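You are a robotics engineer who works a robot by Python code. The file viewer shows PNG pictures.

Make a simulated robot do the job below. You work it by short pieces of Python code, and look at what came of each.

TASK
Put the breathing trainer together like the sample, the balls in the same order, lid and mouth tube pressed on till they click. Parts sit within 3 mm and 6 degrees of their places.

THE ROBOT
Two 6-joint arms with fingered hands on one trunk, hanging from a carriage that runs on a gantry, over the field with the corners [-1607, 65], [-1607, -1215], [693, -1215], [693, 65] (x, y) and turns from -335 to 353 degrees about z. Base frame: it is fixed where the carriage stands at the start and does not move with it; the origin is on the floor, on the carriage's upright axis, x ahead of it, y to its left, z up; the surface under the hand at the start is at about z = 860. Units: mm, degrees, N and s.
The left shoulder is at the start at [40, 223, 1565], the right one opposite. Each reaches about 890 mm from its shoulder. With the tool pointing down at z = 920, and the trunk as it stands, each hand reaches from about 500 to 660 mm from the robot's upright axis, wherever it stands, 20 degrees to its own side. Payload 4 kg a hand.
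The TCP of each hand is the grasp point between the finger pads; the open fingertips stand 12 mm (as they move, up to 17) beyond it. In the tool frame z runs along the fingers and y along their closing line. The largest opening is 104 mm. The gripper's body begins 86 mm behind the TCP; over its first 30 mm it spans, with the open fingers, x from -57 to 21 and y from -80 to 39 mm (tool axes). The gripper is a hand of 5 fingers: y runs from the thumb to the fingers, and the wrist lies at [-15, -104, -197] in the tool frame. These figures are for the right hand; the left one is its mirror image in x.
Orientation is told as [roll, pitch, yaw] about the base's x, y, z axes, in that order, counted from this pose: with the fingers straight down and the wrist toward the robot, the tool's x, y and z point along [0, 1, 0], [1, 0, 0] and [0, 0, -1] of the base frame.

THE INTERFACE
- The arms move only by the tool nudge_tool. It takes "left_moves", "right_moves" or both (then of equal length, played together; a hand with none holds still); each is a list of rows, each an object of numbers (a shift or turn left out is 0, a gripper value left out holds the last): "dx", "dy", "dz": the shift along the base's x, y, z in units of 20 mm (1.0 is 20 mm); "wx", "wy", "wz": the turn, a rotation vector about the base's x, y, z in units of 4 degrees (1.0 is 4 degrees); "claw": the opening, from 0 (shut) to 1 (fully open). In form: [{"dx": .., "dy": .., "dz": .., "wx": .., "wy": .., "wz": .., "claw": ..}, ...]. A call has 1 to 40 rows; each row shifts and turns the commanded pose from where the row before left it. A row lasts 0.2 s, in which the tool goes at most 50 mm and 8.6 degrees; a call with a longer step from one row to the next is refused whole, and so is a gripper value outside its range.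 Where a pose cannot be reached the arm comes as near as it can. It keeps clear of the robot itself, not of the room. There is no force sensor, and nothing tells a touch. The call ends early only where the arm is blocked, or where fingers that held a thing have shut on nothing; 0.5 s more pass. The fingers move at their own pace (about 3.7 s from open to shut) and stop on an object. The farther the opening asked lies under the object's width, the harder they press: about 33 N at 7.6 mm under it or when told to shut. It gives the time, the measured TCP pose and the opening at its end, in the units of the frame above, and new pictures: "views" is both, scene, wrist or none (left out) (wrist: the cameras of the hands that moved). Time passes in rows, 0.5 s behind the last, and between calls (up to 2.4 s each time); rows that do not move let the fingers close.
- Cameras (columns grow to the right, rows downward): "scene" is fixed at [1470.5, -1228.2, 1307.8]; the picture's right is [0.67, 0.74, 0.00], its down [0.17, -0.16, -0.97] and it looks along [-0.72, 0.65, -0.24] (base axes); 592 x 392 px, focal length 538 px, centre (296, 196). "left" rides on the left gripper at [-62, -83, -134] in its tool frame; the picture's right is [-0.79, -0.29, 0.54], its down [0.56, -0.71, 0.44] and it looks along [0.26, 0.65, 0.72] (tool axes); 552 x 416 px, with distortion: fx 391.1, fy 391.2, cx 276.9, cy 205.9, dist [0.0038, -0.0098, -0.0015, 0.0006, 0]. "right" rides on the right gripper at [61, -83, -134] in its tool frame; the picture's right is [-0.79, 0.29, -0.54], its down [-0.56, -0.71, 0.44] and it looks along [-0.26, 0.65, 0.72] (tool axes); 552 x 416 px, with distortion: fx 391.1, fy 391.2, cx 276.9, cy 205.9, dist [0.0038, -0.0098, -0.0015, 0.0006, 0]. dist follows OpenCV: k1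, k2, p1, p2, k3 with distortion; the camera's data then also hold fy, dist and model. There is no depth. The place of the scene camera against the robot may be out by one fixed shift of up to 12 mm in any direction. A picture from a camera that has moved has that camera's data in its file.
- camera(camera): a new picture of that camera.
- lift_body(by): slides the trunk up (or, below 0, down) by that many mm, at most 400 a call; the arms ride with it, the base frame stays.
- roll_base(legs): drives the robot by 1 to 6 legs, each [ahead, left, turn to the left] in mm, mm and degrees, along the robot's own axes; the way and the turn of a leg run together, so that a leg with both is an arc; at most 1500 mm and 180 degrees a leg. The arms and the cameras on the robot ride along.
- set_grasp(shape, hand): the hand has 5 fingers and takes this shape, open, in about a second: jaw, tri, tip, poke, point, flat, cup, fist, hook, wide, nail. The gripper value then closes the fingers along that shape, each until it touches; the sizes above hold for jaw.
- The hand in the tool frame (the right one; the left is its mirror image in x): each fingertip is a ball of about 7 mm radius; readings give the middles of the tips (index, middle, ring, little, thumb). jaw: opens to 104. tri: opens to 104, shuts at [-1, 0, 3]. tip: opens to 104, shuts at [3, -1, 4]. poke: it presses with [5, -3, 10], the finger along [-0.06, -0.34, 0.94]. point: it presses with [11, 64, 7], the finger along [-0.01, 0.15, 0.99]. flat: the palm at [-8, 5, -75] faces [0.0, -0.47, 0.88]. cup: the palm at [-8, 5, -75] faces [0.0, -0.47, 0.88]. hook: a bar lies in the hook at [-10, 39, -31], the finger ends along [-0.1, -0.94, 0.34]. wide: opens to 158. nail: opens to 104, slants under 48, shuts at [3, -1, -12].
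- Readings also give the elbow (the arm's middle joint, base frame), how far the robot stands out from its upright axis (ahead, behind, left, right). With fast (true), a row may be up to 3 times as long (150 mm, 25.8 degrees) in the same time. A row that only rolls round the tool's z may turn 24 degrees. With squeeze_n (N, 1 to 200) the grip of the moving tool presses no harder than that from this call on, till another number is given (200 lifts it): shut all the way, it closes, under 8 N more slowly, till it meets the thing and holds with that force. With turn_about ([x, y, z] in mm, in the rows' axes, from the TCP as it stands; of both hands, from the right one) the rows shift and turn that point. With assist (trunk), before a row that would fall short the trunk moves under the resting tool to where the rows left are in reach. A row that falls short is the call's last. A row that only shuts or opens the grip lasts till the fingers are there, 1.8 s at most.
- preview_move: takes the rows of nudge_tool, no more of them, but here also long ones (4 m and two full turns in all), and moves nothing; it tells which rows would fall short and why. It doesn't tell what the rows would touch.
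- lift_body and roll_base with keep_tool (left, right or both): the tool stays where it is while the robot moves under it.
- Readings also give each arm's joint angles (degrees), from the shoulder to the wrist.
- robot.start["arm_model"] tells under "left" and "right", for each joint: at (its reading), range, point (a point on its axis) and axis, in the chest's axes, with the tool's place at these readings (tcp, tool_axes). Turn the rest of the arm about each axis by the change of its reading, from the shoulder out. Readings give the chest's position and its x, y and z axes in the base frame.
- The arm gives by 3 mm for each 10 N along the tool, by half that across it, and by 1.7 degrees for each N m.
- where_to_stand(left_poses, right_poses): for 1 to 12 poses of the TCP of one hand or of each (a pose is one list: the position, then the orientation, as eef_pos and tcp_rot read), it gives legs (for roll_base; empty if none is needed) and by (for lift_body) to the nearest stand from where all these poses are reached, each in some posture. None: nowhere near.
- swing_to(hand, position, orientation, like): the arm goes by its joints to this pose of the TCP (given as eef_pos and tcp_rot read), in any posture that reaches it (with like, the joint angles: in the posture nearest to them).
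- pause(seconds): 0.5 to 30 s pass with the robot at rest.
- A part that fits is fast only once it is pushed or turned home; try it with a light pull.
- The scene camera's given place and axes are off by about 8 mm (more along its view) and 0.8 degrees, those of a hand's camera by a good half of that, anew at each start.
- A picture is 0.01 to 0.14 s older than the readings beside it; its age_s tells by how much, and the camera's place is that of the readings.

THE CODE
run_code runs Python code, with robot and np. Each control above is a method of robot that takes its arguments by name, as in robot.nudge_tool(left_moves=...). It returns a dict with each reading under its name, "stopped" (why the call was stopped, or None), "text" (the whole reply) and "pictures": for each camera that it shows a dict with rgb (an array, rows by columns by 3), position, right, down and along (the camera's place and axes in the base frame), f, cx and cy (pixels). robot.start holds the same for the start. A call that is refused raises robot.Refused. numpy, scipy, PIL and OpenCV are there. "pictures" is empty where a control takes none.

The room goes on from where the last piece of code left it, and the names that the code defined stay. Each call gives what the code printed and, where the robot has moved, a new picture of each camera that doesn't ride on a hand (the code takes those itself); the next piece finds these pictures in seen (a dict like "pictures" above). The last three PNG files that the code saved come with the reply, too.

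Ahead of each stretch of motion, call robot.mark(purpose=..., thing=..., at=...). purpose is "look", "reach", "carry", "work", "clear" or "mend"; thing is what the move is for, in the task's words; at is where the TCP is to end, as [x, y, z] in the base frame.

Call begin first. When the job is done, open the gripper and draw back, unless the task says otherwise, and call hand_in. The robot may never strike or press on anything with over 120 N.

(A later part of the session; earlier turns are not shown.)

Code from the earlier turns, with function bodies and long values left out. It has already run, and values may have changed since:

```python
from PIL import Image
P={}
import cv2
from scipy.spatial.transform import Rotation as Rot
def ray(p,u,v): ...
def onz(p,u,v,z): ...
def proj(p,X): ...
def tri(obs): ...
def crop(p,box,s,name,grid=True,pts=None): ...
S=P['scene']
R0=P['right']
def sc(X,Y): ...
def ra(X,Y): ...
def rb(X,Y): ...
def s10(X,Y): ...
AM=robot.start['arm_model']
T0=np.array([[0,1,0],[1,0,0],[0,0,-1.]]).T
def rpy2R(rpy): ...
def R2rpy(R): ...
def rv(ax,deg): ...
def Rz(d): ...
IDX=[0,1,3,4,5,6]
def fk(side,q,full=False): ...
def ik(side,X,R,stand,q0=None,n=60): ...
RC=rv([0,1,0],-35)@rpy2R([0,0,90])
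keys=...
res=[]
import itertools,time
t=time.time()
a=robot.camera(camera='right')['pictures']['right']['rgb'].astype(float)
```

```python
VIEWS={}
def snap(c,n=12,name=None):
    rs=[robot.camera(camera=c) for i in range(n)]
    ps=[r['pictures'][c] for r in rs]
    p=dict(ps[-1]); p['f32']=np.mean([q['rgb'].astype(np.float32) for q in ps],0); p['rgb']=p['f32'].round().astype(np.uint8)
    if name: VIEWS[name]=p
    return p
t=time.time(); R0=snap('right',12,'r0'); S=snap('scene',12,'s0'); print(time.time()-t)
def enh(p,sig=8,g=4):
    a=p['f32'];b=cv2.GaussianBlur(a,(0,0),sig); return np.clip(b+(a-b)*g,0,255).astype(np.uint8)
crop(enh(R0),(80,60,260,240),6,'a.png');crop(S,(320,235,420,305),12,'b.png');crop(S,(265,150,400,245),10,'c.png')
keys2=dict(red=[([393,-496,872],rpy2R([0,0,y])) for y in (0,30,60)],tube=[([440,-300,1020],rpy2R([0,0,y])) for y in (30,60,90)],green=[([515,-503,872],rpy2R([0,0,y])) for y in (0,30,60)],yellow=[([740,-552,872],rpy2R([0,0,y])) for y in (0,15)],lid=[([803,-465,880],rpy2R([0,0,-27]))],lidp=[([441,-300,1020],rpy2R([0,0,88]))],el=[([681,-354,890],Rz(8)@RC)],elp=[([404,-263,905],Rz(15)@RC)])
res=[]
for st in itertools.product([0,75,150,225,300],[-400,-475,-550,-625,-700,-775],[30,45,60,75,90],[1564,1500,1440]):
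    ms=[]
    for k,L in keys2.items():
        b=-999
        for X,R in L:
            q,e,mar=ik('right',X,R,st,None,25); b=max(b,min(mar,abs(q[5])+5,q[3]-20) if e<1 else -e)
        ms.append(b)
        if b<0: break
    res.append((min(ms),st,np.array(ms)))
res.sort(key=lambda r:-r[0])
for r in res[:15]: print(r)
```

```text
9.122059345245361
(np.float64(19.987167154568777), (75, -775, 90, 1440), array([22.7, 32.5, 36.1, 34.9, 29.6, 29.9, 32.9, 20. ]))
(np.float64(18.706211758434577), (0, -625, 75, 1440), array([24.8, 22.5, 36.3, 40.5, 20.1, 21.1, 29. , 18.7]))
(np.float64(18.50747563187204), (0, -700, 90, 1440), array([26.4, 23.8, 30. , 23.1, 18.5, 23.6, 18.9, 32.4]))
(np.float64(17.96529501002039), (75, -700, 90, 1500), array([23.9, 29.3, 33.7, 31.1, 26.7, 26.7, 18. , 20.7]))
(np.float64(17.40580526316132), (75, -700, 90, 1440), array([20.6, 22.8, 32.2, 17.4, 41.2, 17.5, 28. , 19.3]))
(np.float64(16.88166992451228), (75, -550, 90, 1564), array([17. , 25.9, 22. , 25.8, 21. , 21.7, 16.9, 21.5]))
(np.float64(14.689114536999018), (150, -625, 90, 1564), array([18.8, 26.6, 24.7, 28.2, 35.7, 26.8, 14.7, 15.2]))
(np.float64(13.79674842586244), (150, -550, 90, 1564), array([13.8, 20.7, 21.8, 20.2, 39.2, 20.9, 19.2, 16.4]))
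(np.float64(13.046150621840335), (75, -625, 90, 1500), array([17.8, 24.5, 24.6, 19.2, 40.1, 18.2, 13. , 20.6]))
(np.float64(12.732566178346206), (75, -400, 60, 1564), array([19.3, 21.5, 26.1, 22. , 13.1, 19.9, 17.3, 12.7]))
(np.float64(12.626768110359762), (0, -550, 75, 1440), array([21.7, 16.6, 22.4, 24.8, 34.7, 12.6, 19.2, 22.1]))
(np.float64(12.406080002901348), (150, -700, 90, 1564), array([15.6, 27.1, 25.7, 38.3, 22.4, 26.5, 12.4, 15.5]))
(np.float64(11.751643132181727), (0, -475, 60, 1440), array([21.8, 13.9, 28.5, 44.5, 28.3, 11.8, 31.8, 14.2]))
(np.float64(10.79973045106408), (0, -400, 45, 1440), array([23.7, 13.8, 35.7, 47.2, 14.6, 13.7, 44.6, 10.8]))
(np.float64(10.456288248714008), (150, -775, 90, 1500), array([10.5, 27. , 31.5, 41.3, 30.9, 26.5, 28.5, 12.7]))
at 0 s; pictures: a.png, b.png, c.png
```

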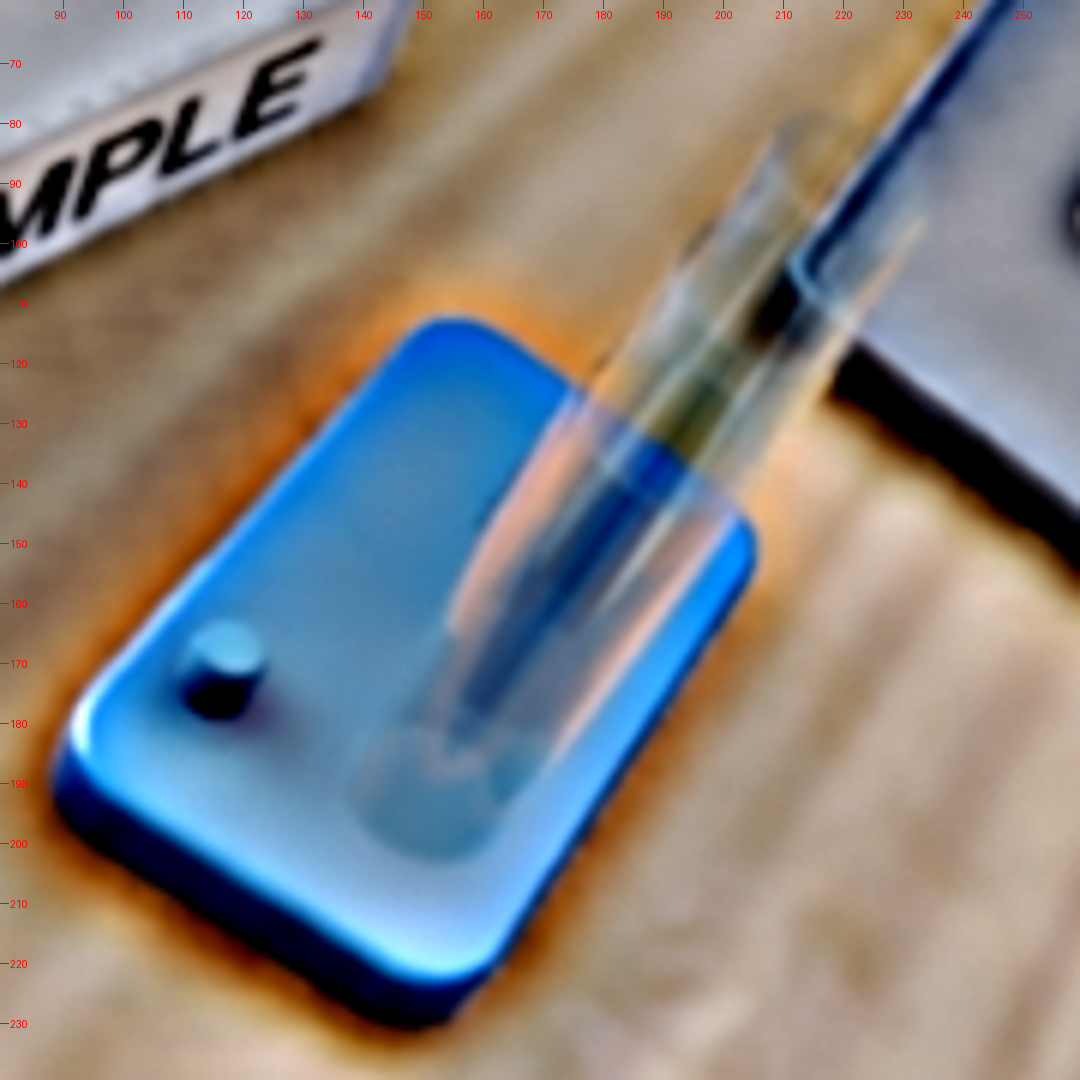

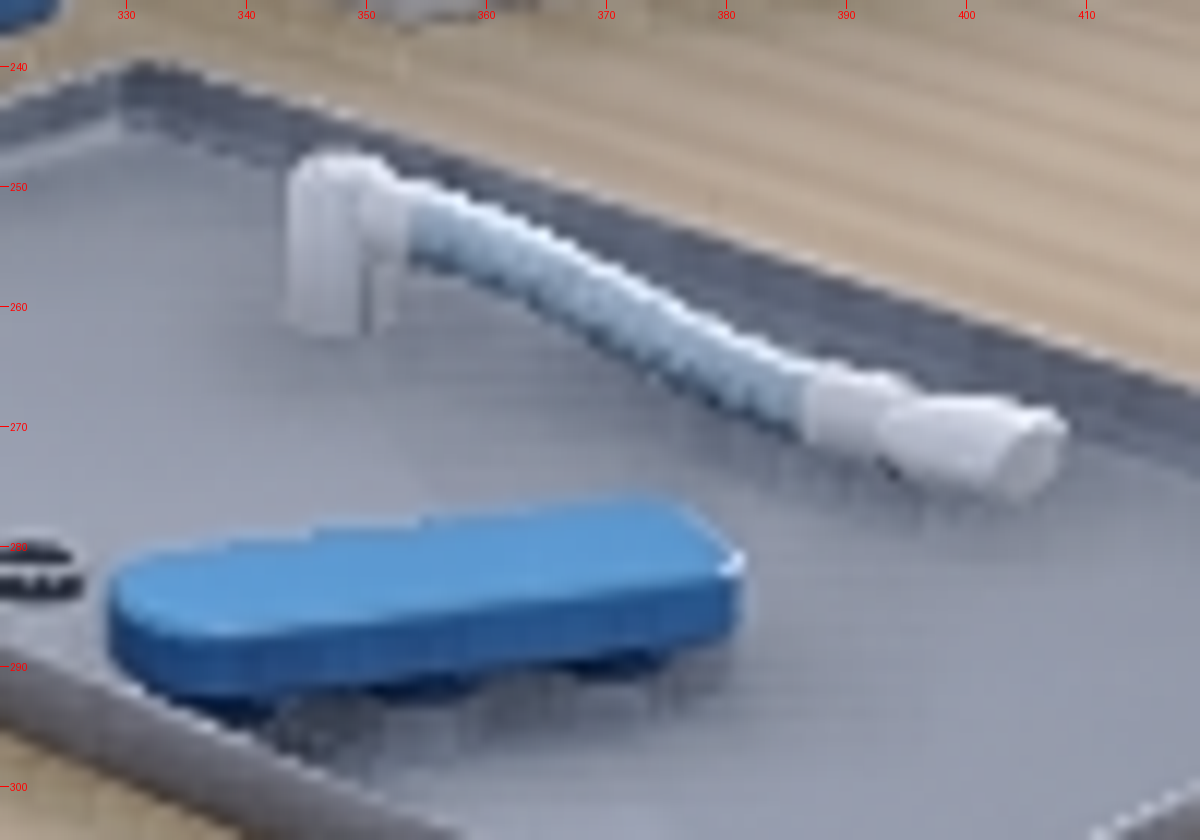

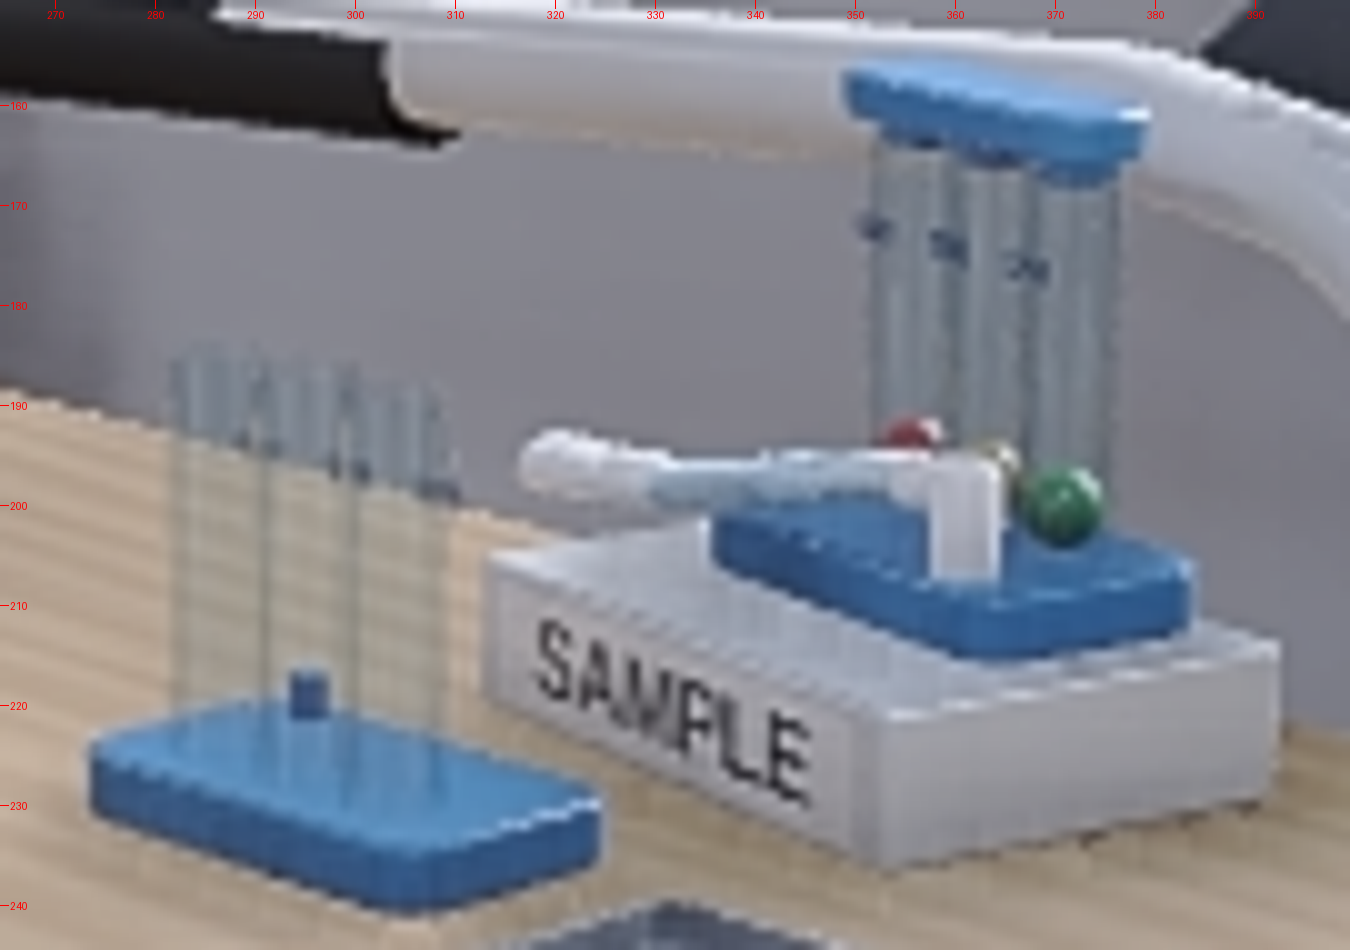

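```python
st=(115,-650,90,1564)
for k,L in keys2.items():
    for X,R in L:
        q,e,mar=ik('right',X,R,st); print(k,R2rpy(R),q,round(e,1),round(mar,1))
VIEWS['r0']['rd']=robot.start; VIEWS['s0']['rd']=robot.start
d=np.array([116,-651])/0.63662
a,l=(d[0]+d[1])/2,(d[1]-d[0])/2
robot.mark(purpose='reach',thing='red ball',at=[486,-395,1106])
r=robot.roll_base(legs=[[a,l,90]])
print(r['text'])
R1=snap('right',8,'r1');R1['rd']=r
crop(R1,(0,0,552,416),2,'a.png')
```

```text
red [0. 0. 0.] [-30.8 -12.6   0.   79.8 -58.1 -60.2 119.2] 0.0 10.4
red [ 0.  0. 30.] [-37.5  -8.4   0.   81.5 -66.1 -39.5 105.4] 0.1 14.6
red [ 0.  0. 60.] [-41.5  -1.    0.   81.9 -69.3 -19.   91.9] 0.1 22.0
tube [ 0.  0. 30.] [-15.6  -6.3   0.  103.2 -39.3 -69.6  65.4] 0.0 16.7
tube [ 0.  0. 60.] [-21.3   0.9   0.  109.9 -20.3 -57.4  36.8] 0.0 23.9
tube [ 0.  0. 90.] [-23.9  12.9   0.  114.    7.8 -52.7   6.5] 0.0 30.0
green [0. 0. 0.] [-31.6   3.8   0.   82.  -40.4 -59.  116.1] 0.1 26.8
green [ 0.  0. 30.] [-38.1   8.2   0.   81.5 -48.6 -37.1 104.1] 0.0 27.9
green [ 0.  0. 60.] [-41.9  16.5   0.   77.5 -62.2 -14.3 102.5] 0.1 24.1
yellow [0. 0. 0.] [-32.6  30.1   0.   64.2 -16.8 -39.4 119.1] 0.0 33.4
yellow [ 0.  0. 15.] [-35.4  31.3   0.   61.  -27.2 -26.6 118.7] 0.0 30.6
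lid [  0.   0. -27.] [ -4.3  31.7   0.   41.7  -1.9 -54.  116. ] 0.0 39.7
lidp [ 0.  0. 88.] [-23.8  12.2   0.  113.8   5.9 -52.8   8.7] 0.0 30.2
el [-35.   0.  98.] [ -19.5   34.1    0.    55.1 -115.6   -5.3  117.1] 0.2 46.5
elp [-35.   0. 105.] [-13.8  -4.1   0.   70.6 -65.8 -20.5  26.3] 0.1 18.9
time: 4.2
left_eef_pos: [-221.8, -262.5, 1105.2]
left_tcp_rot: [0.0, -0.2, 87.1]
left_width: 103.8
left_shape: jaw
left_fingertips: [[-11.8, 57.3, 2.6], [10.4, 58.9, 3.7], [31.5, 59.3, -0.1], [55.0, 55.2, -18.1], [-0.1, -58.4, 1.8]]
left_joint angles: [-19.9, 23.8, 0.0, 124.2, 13.9, -65.6, 14.4]
left_elbow: [-256.1, -680.9, 1257.5]
right_eef_pos: [490.1, -423.0, 1105.3]
right_tcp_rot: [0.0, 0.1, 87.2]
right_width: 103.8
right_shape: jaw
right_fingertips: [[11.5, 58.5, 3.3], [-9.5, 59.2, 4.3], [-31.1, 58.8, -0.3], [-54.8, 54.8, -17.9], [-1.0, -58.5, 2.9]]
right_joint angles: [-55.9, 49.8, 0.0, 131.5, -3.4, -39.7, 52.4]
right_elbow: [587.2, -809.5, 1418.0]
trunk travel left (down, up): [-738.0, 62.0]
robot x, y, heading: [109.3, -658.0, 87.1]
stands out: [457.0, 205.0, 431.0, 567.0]
chest position: [107.2, -660.3, 1563.2]
chest axes: [[0.0498, 0.9988, 0.0001], [-0.9988, 0.0498, 0.0002], [0.0002, -0.0001, 1.0]]
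cut short: leg 1
at 4 s; pictures: scene, a.png
```

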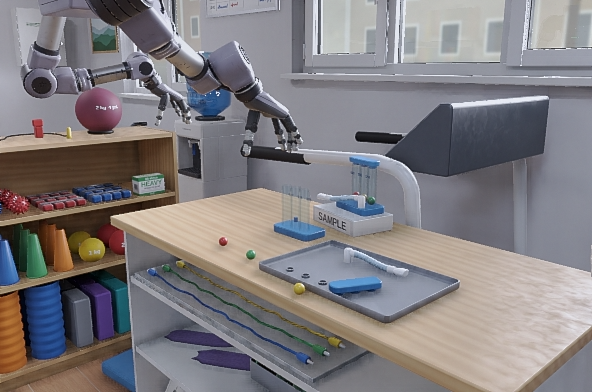

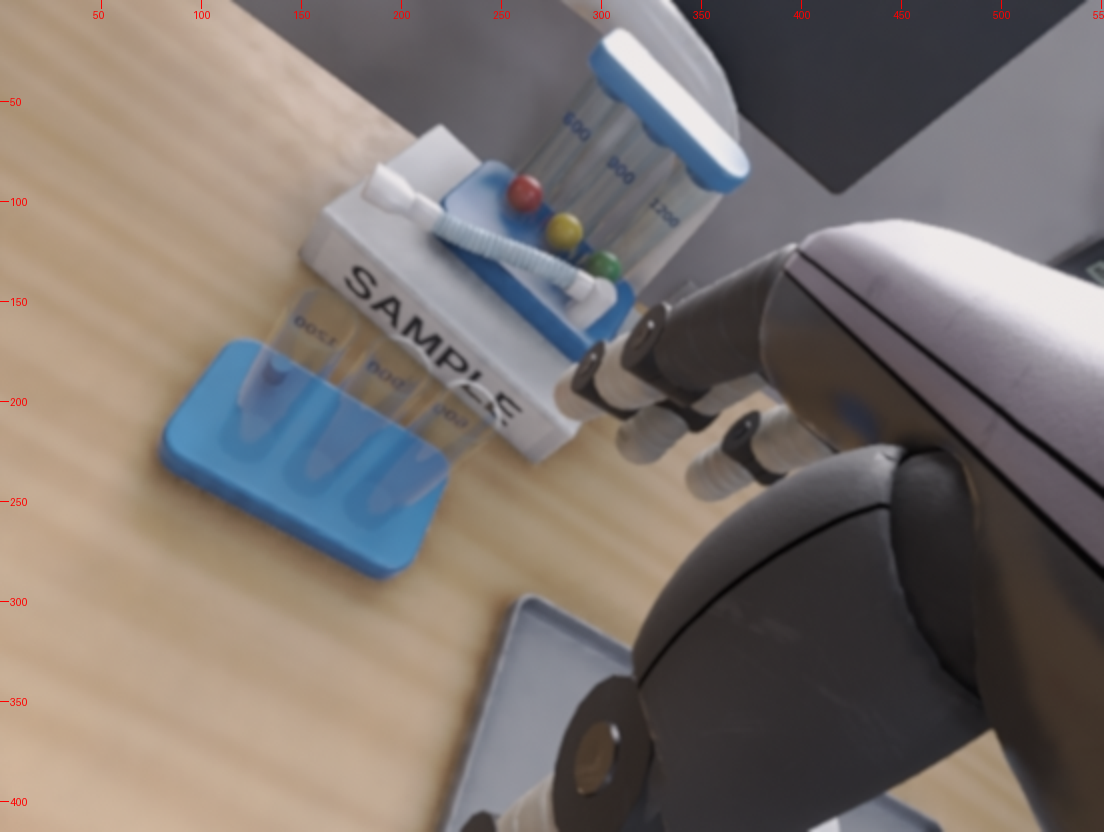

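```python
print(r['stopped'])
S1=snap('scene',8,'s1');S1['rd']=r
crop(enh(R1,8,2.5),(70,130,270,300),6,'a.png');crop(R1,(140,5,385,240),5,'b.png');crop(S1,(225,90,325,170),10,'c.png',pts=proj(S1,np.array(r['right_eef_pos'])+np.array(r['right_fingertips'])@rpy2R(r['right_tcp_rot']).T))
for v in (R0,R1):
    rd=v['rd'];R=rpy2R(rd['right_tcp_rot'])
    print(R.T@(v['position']-rd['right_eef_pos']),1000*R.T@v['right'],1000*R.T@v['along'])
```

```text
None
[  61.7  -81.6 -133.2] [-790.3  291.2 -539.1] [-253.3  646.   720.1]
[  62.8  -83.4 -134.7] [-788.9  285.8 -544. ] [-259.6  647.4  716.6]
at 4 s; pictures: a.png, b.png, c.png
```

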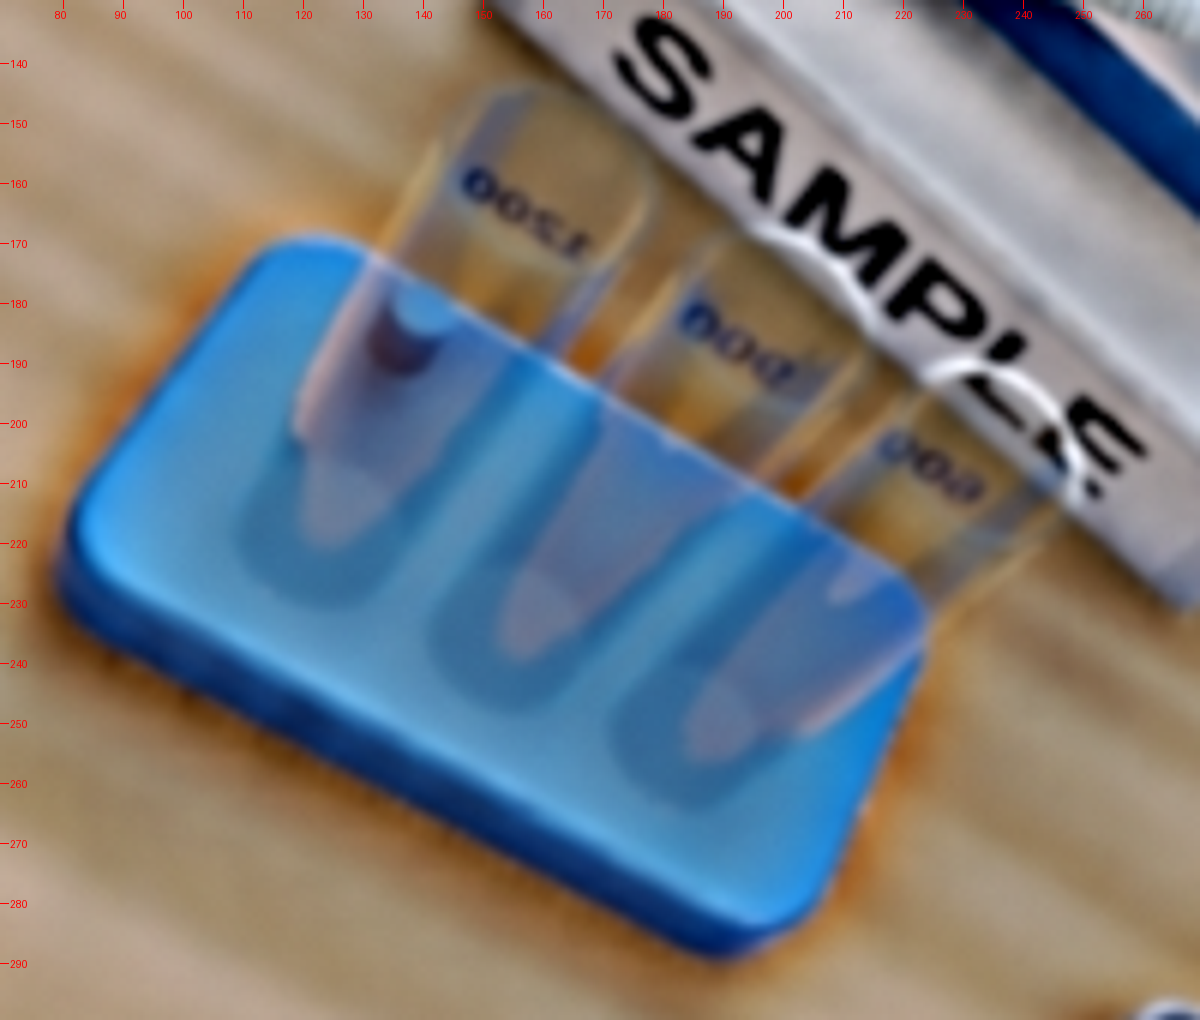

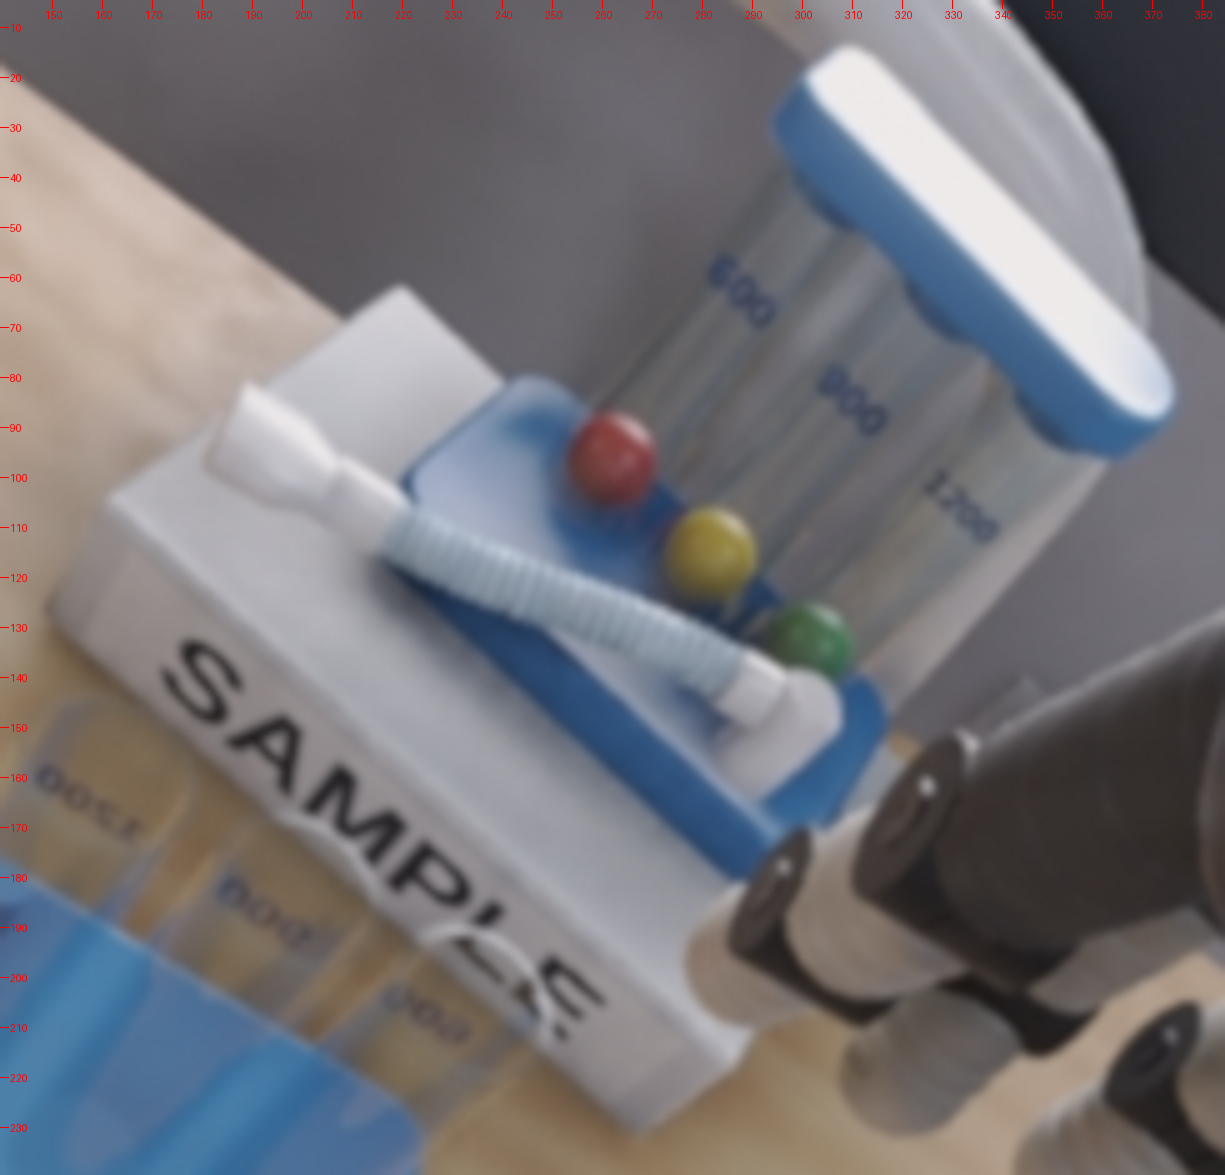

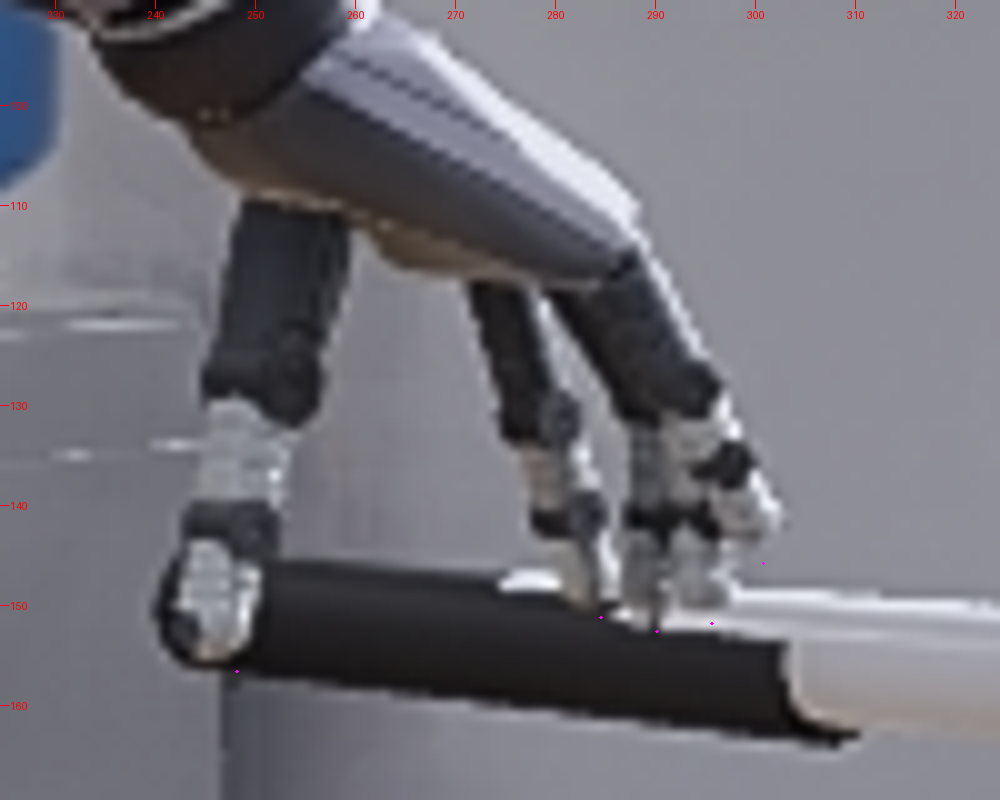

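```python
from scipy.spatial.transform import Slerp
LOG=[]
CMD=dict(X=np.array(r['right_eef_pos'],float),R=rpy2R(r['right_tcp_rot']),c=1.0)
LAST=r
def plan(wps,v=35,w=6.5,blend=0.35,start=None):
    """wps: list of (X,R,opening mm or None). Smooth path, eased at both ends."""
    s0=start or CMD
    Xs=[s0['X']];Rs=[s0['R']];Cs=[s0['c']]
    for X,R,c in wps:
        Xs.append(np.array(X,float));Rs.append(Rs[-1] if R is None else R);Cs.append(Cs[-1] if c is None else c/104)
    Xs=np.array(Xs);rvs=np.array([Rot.from_matrix(R@Rs[0].T).as_rotvec() for R in Rs])
    dur=[max(np.linalg.norm(Xs[i+1]-Xs[i])/v,np.degrees(Rot.from_matrix(Rs[i+1]@Rs[i].T).magnitude())/w,abs(Cs[i+1]-Cs[i])/0.07,1e-3) for i in range(len(wps))]
    T=np.r_[0,np.cumsum(dur)];Y=np.c_[Xs,rvs,Cs]
    def at(t):
        lin=lambda t:np.array([np.interp(t,T,Y[:,j]) for j in range(7)])
        for i in range(1,len(T)-1):
            b=blend*min(dur[i-1],dur[i])
            if abs(t-T[i])<b:
                u=(t-T[i]+b)/(2*b); return (1-u)**2*lin(T[i]-b)+2*u*(1-u)*Y[i]+u*u*lin(T[i]+b)
        return lin(t)
    n=max(2,int(np.ceil(T[-1]+1.9)))
    sp=np.minimum(1,np.minimum(np.arange(n)+.7,n-np.arange(n)-.3)/2.3); ts=np.cumsum(sp)/sp.sum()*T[-1]
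    poses=[]
    for t in ts:
        y=at(t);poses.append((y[:3],Rot.from_rotvec(y[3:6]).as_matrix()@Rs[0],float(np.clip(y[6],0,1))))
    return poses
def rows_of(poses,s0=None):
    s0=s0 or CMD;X,R,c=s0['X'],s0['R'],s0['c'];rows=[]
    for X2,R2,c2 in poses:
        d=(X2-X)/20;w=Rot.from_matrix(R2@R.T).as_rotvec(degrees=True)/4
        row=dict(dx=float(d[0]),dy=float(d[1]),dz=float(d[2]),wx=float(w[0]),wy=float(w[1]),wz=float(w[2]))
        if abs(c2-c)>1e-6: row['claw']=c2
        rows.append(row);X,R,c=X2,R2,c2
    return rows
def stand():
    c=LAST['chest position'];return (c[0],c[1],LAST['robot x, y, heading'][2],c[2])
def check(poses,verbose=False):
    q=np.array(LAST['right_joint angles']);worst=99;mx=0;bad=0
    for X,R,c in poses:
        q2,e,mar=ik('right',X,R,stand(),q);mx=max(mx,np.abs(q2-q).max());q=q2;worst=min(worst,mar);bad=max(bad,e)
        if verbose: print(X,R2rpy(R),round(c*104),q)
    print('n',len(poses),'margin',round(worst,1),'max dq',round(mx,1),'err',round(bad,1),'q',q)
    return bad<1
def run(poses,**kw):
    global LAST
    r=robot.nudge_tool(right_moves=rows_of(poses),**kw);LAST=r
    CMD.update(X=poses[-1][0].copy(),R=poses[-1][1].copy(),c=poses[-1][2])
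    print('t',r['time'],'stopped',r['stopped'],'| cmd',CMD['X'],R2rpy(CMD['R']),'| read',r['right_eef_pos'],r['right_tcp_rot'],'w',r['right_width'])
    extra=[l for l in r['text'].split('\n') if not l.startswith(('left_','right_','time','trunk','robot x','stands','chest'))]
    if extra: print(extra)
    return r
def look(name,n=8,scene=True):
    p=snap('right',n,'r'+name);p['rd']=LAST;p['cmd']=(CMD['X'].copy(),CMD['R'].copy())
    s=None
    if scene: s=snap('scene',4,'s'+name);s['rd']=LAST
    return p,s
print('port',tri([ra(592,842),(R1,70+425/6-.5,130+305/6-.5)]))
poses=plan([([393,-496,935],rpy2R([0,0,35]),48)])
if check(poses):
    robot.mark(purpose='reach',thing='red ball',at=[393,-496,877])
    LAST=robot.set_grasp(shape='tri',hand='right')
    r=run(poses);print(r['right_fingertips'],r['chest position'])
    R2,S2=look('2')
    crop(R2,(0,0,552,416),2,'a.png',pts=proj(R2,np.array(r['right_eef_pos'])+np.array(r['right_fingertips'])@rpy2R(r['right_tcp_rot']).T))
    crop(S2,(160,140,300,270),8,'b.png')
```

```text
port (array([ 413.4, -260.4,  879.8]), [0.8, 0.8])
n 10 margin 11.9 max dq 12.2 err 0.2 q [-41.6 -11.1   0.   98.2 -55.6 -40.3  81.7]
t 7.4 stopped None | cmd [ 393. -496.  935.] [ 0.  0. 35.] | read [405.6, -484.9, 962.2] [-0.2, -0.1, 42.2] w 51.7
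["right hand out of reach, approached as far as the arm can: row 9 (row 9: the arm would meet the robot's body; short by 22.0 mm and 5.0 degrees)", "right joints allow a turn about the tool's z of: [0.0, -190.0]"]
[[7.6, 31.7, 4.0], [-10.3, 32.6, 4.1], [-25.5, -6.6, -55.0], [-41.3, -10.0, -62.0], [0.1, -32.6, 2.9]] [107.4, -660.5, 1563.2]
at 7 s; pictures: scene, a.png, b.png
```

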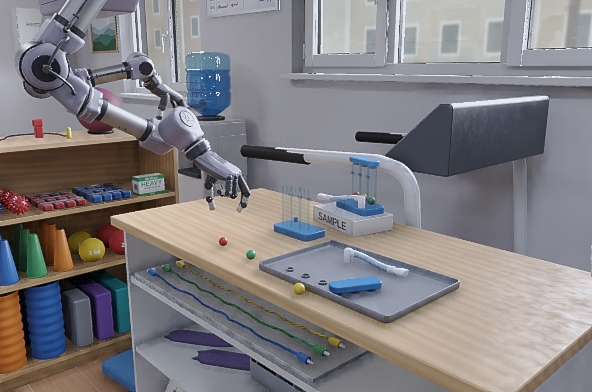

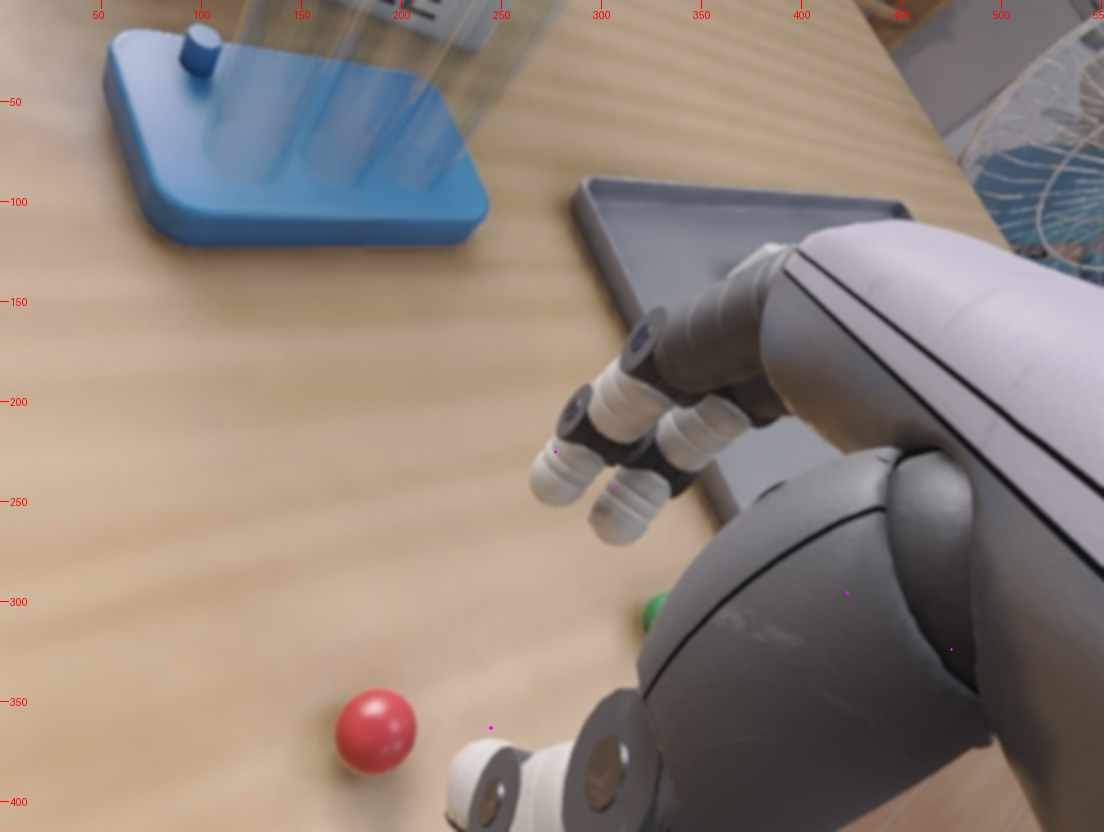

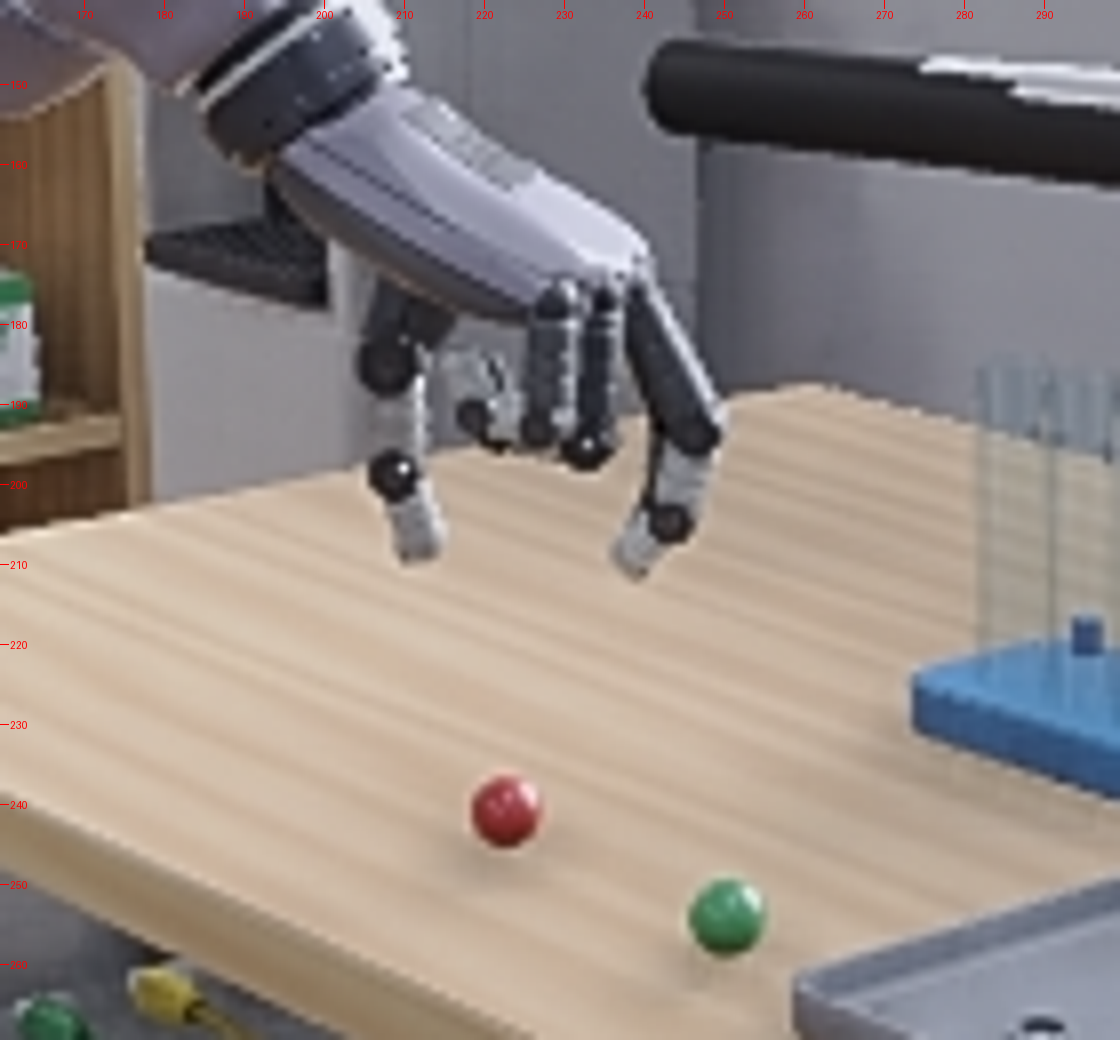

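```python
print(r['text'])
rr=robot.camera(camera='right');print(rr['text'])
for v in (R0,R1,R2):
    rd=v['rd'];R=rpy2R(rd['right_tcp_rot'])
    print(R.T@(v['position']-rd['right_eef_pos']),1000*R.T@v['right'],1000*R.T@v['along'])
    X,RR=fk('right',rd['right_joint angles']);A=np.array(rd['chest axes']).T;X=A@X+rd['chest position'];RR=A@RR
    print('  fk',RR.T@(v['position']-X),1000*RR.T@v['right'],1000*RR.T@v['along'])
def sheet(items,name,cols=3):
    ims=[crop(p,b,s,'/tmp/t.png',pts=pts) for p,b,s,pts in [(tuple(i)+(None,))[:4] for i in items]]
    W=max(i.width for i in ims);H=max(i.height for i in ims);rows=(len(ims)+cols-1)//cols
    o=Image.new('RGB',(W*cols,H*rows))
    for k,i in enumerate(ims): o.paste(i,((k%cols)*W,(k//cols)*H))
    o.save(name)
sheet([(R0,(270,160,370,260),6),(R2,(250,190,350,290),6),(R2,(200,316,300,416),6),(R2,(70,0,170,100),6)],'a.png',2)
crop(enh(R2,8,2.5),(40,0,290,135),5,'b.png')
sheet([(S,(205,115,255,150),12),(S,(385,100,435,135),12),(S2,(200,185,250,220),12),(S1,(270,125,320,160),12)],'c.png',2)
```

```text
time: 7.4
left_eef_pos: [-221.5, -262.9, 1105.0]
left_tcp_rot: [0.0, -0.2, 87.1]
left_width: 103.8
left_shape: jaw
left_fingertips: [[-11.8, 57.3, 2.6], [10.4, 58.9, 3.7], [31.5, 59.3, -0.1], [55.0, 55.2, -18.1], [-0.1, -58.4, 1.8]]
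left_joint angles: [-19.8, 23.8, 0.0, 124.2, 13.9, -65.7, 14.4]
left_elbow: [-254.3, -678.2, 1257.0]
right_eef_pos: [405.6, -484.9, 962.2]
right_tcp_rot: [-0.2, -0.1, 42.2]
right_width: 51.7
right_shape: tri
right_fingertips: [[7.6, 31.7, 4.0], [-10.3, 32.6, 4.1], [-25.5, -6.6, -55.0], [-41.3, -10.0, -62.0], [0.1, -32.6, 2.9]]
right_joint angles: [-42.9, -9.1, 0.0, 104.9, -47.3, -39.8, 68.4]
right_elbow: [268.7, -836.0, 1294.6]
right hand out of reach, approached as far as the arm can: row 9 (row 9: the arm would meet the robot's body; short by 22.0 mm and 5.0 degrees)
right joints allow a turn about the tool's z of: [0.0, -190.0]
trunk travel left (down, up): [-738.0, 62.0]
robot x, y, heading: [109.5, -658.1, 87.2]
stands out: [457.0, 239.0, 430.0, 350.0]
chest position: [107.4, -660.5, 1563.2]
chest axes: [[0.0496, 0.9988, 0.0], [-0.9988, 0.0496, 0.0], [0.0, 0.0, 1.0]]
taken
[  61.7  -81.6 -133.2] [-790.3  291.2 -539.1] [-253.3  646.   720.1]
  fk [  61.5  -82.5 -133.9] [-788.7  288.5 -542.9] [-257.   647.5  717.4]
[  62.8  -83.4 -134.7] [-788.9  285.8 -544. ] [-259.6  647.4  716.6]
  fk [  62.1  -82.5 -136.3] [-788.4  287.2 -544.1] [-259.3  647.1  717. ]
[  60.9  -81.6 -132.8] [-787.5  288.7 -544.4] [-258.8  646.8  717.3]
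  fk [  61.3  -81.6 -135.3] [-788.1  289.3 -543.2] [-258.6  645.4  718.7]
at 7 s; pictures: b.png, t.png, c.png
```

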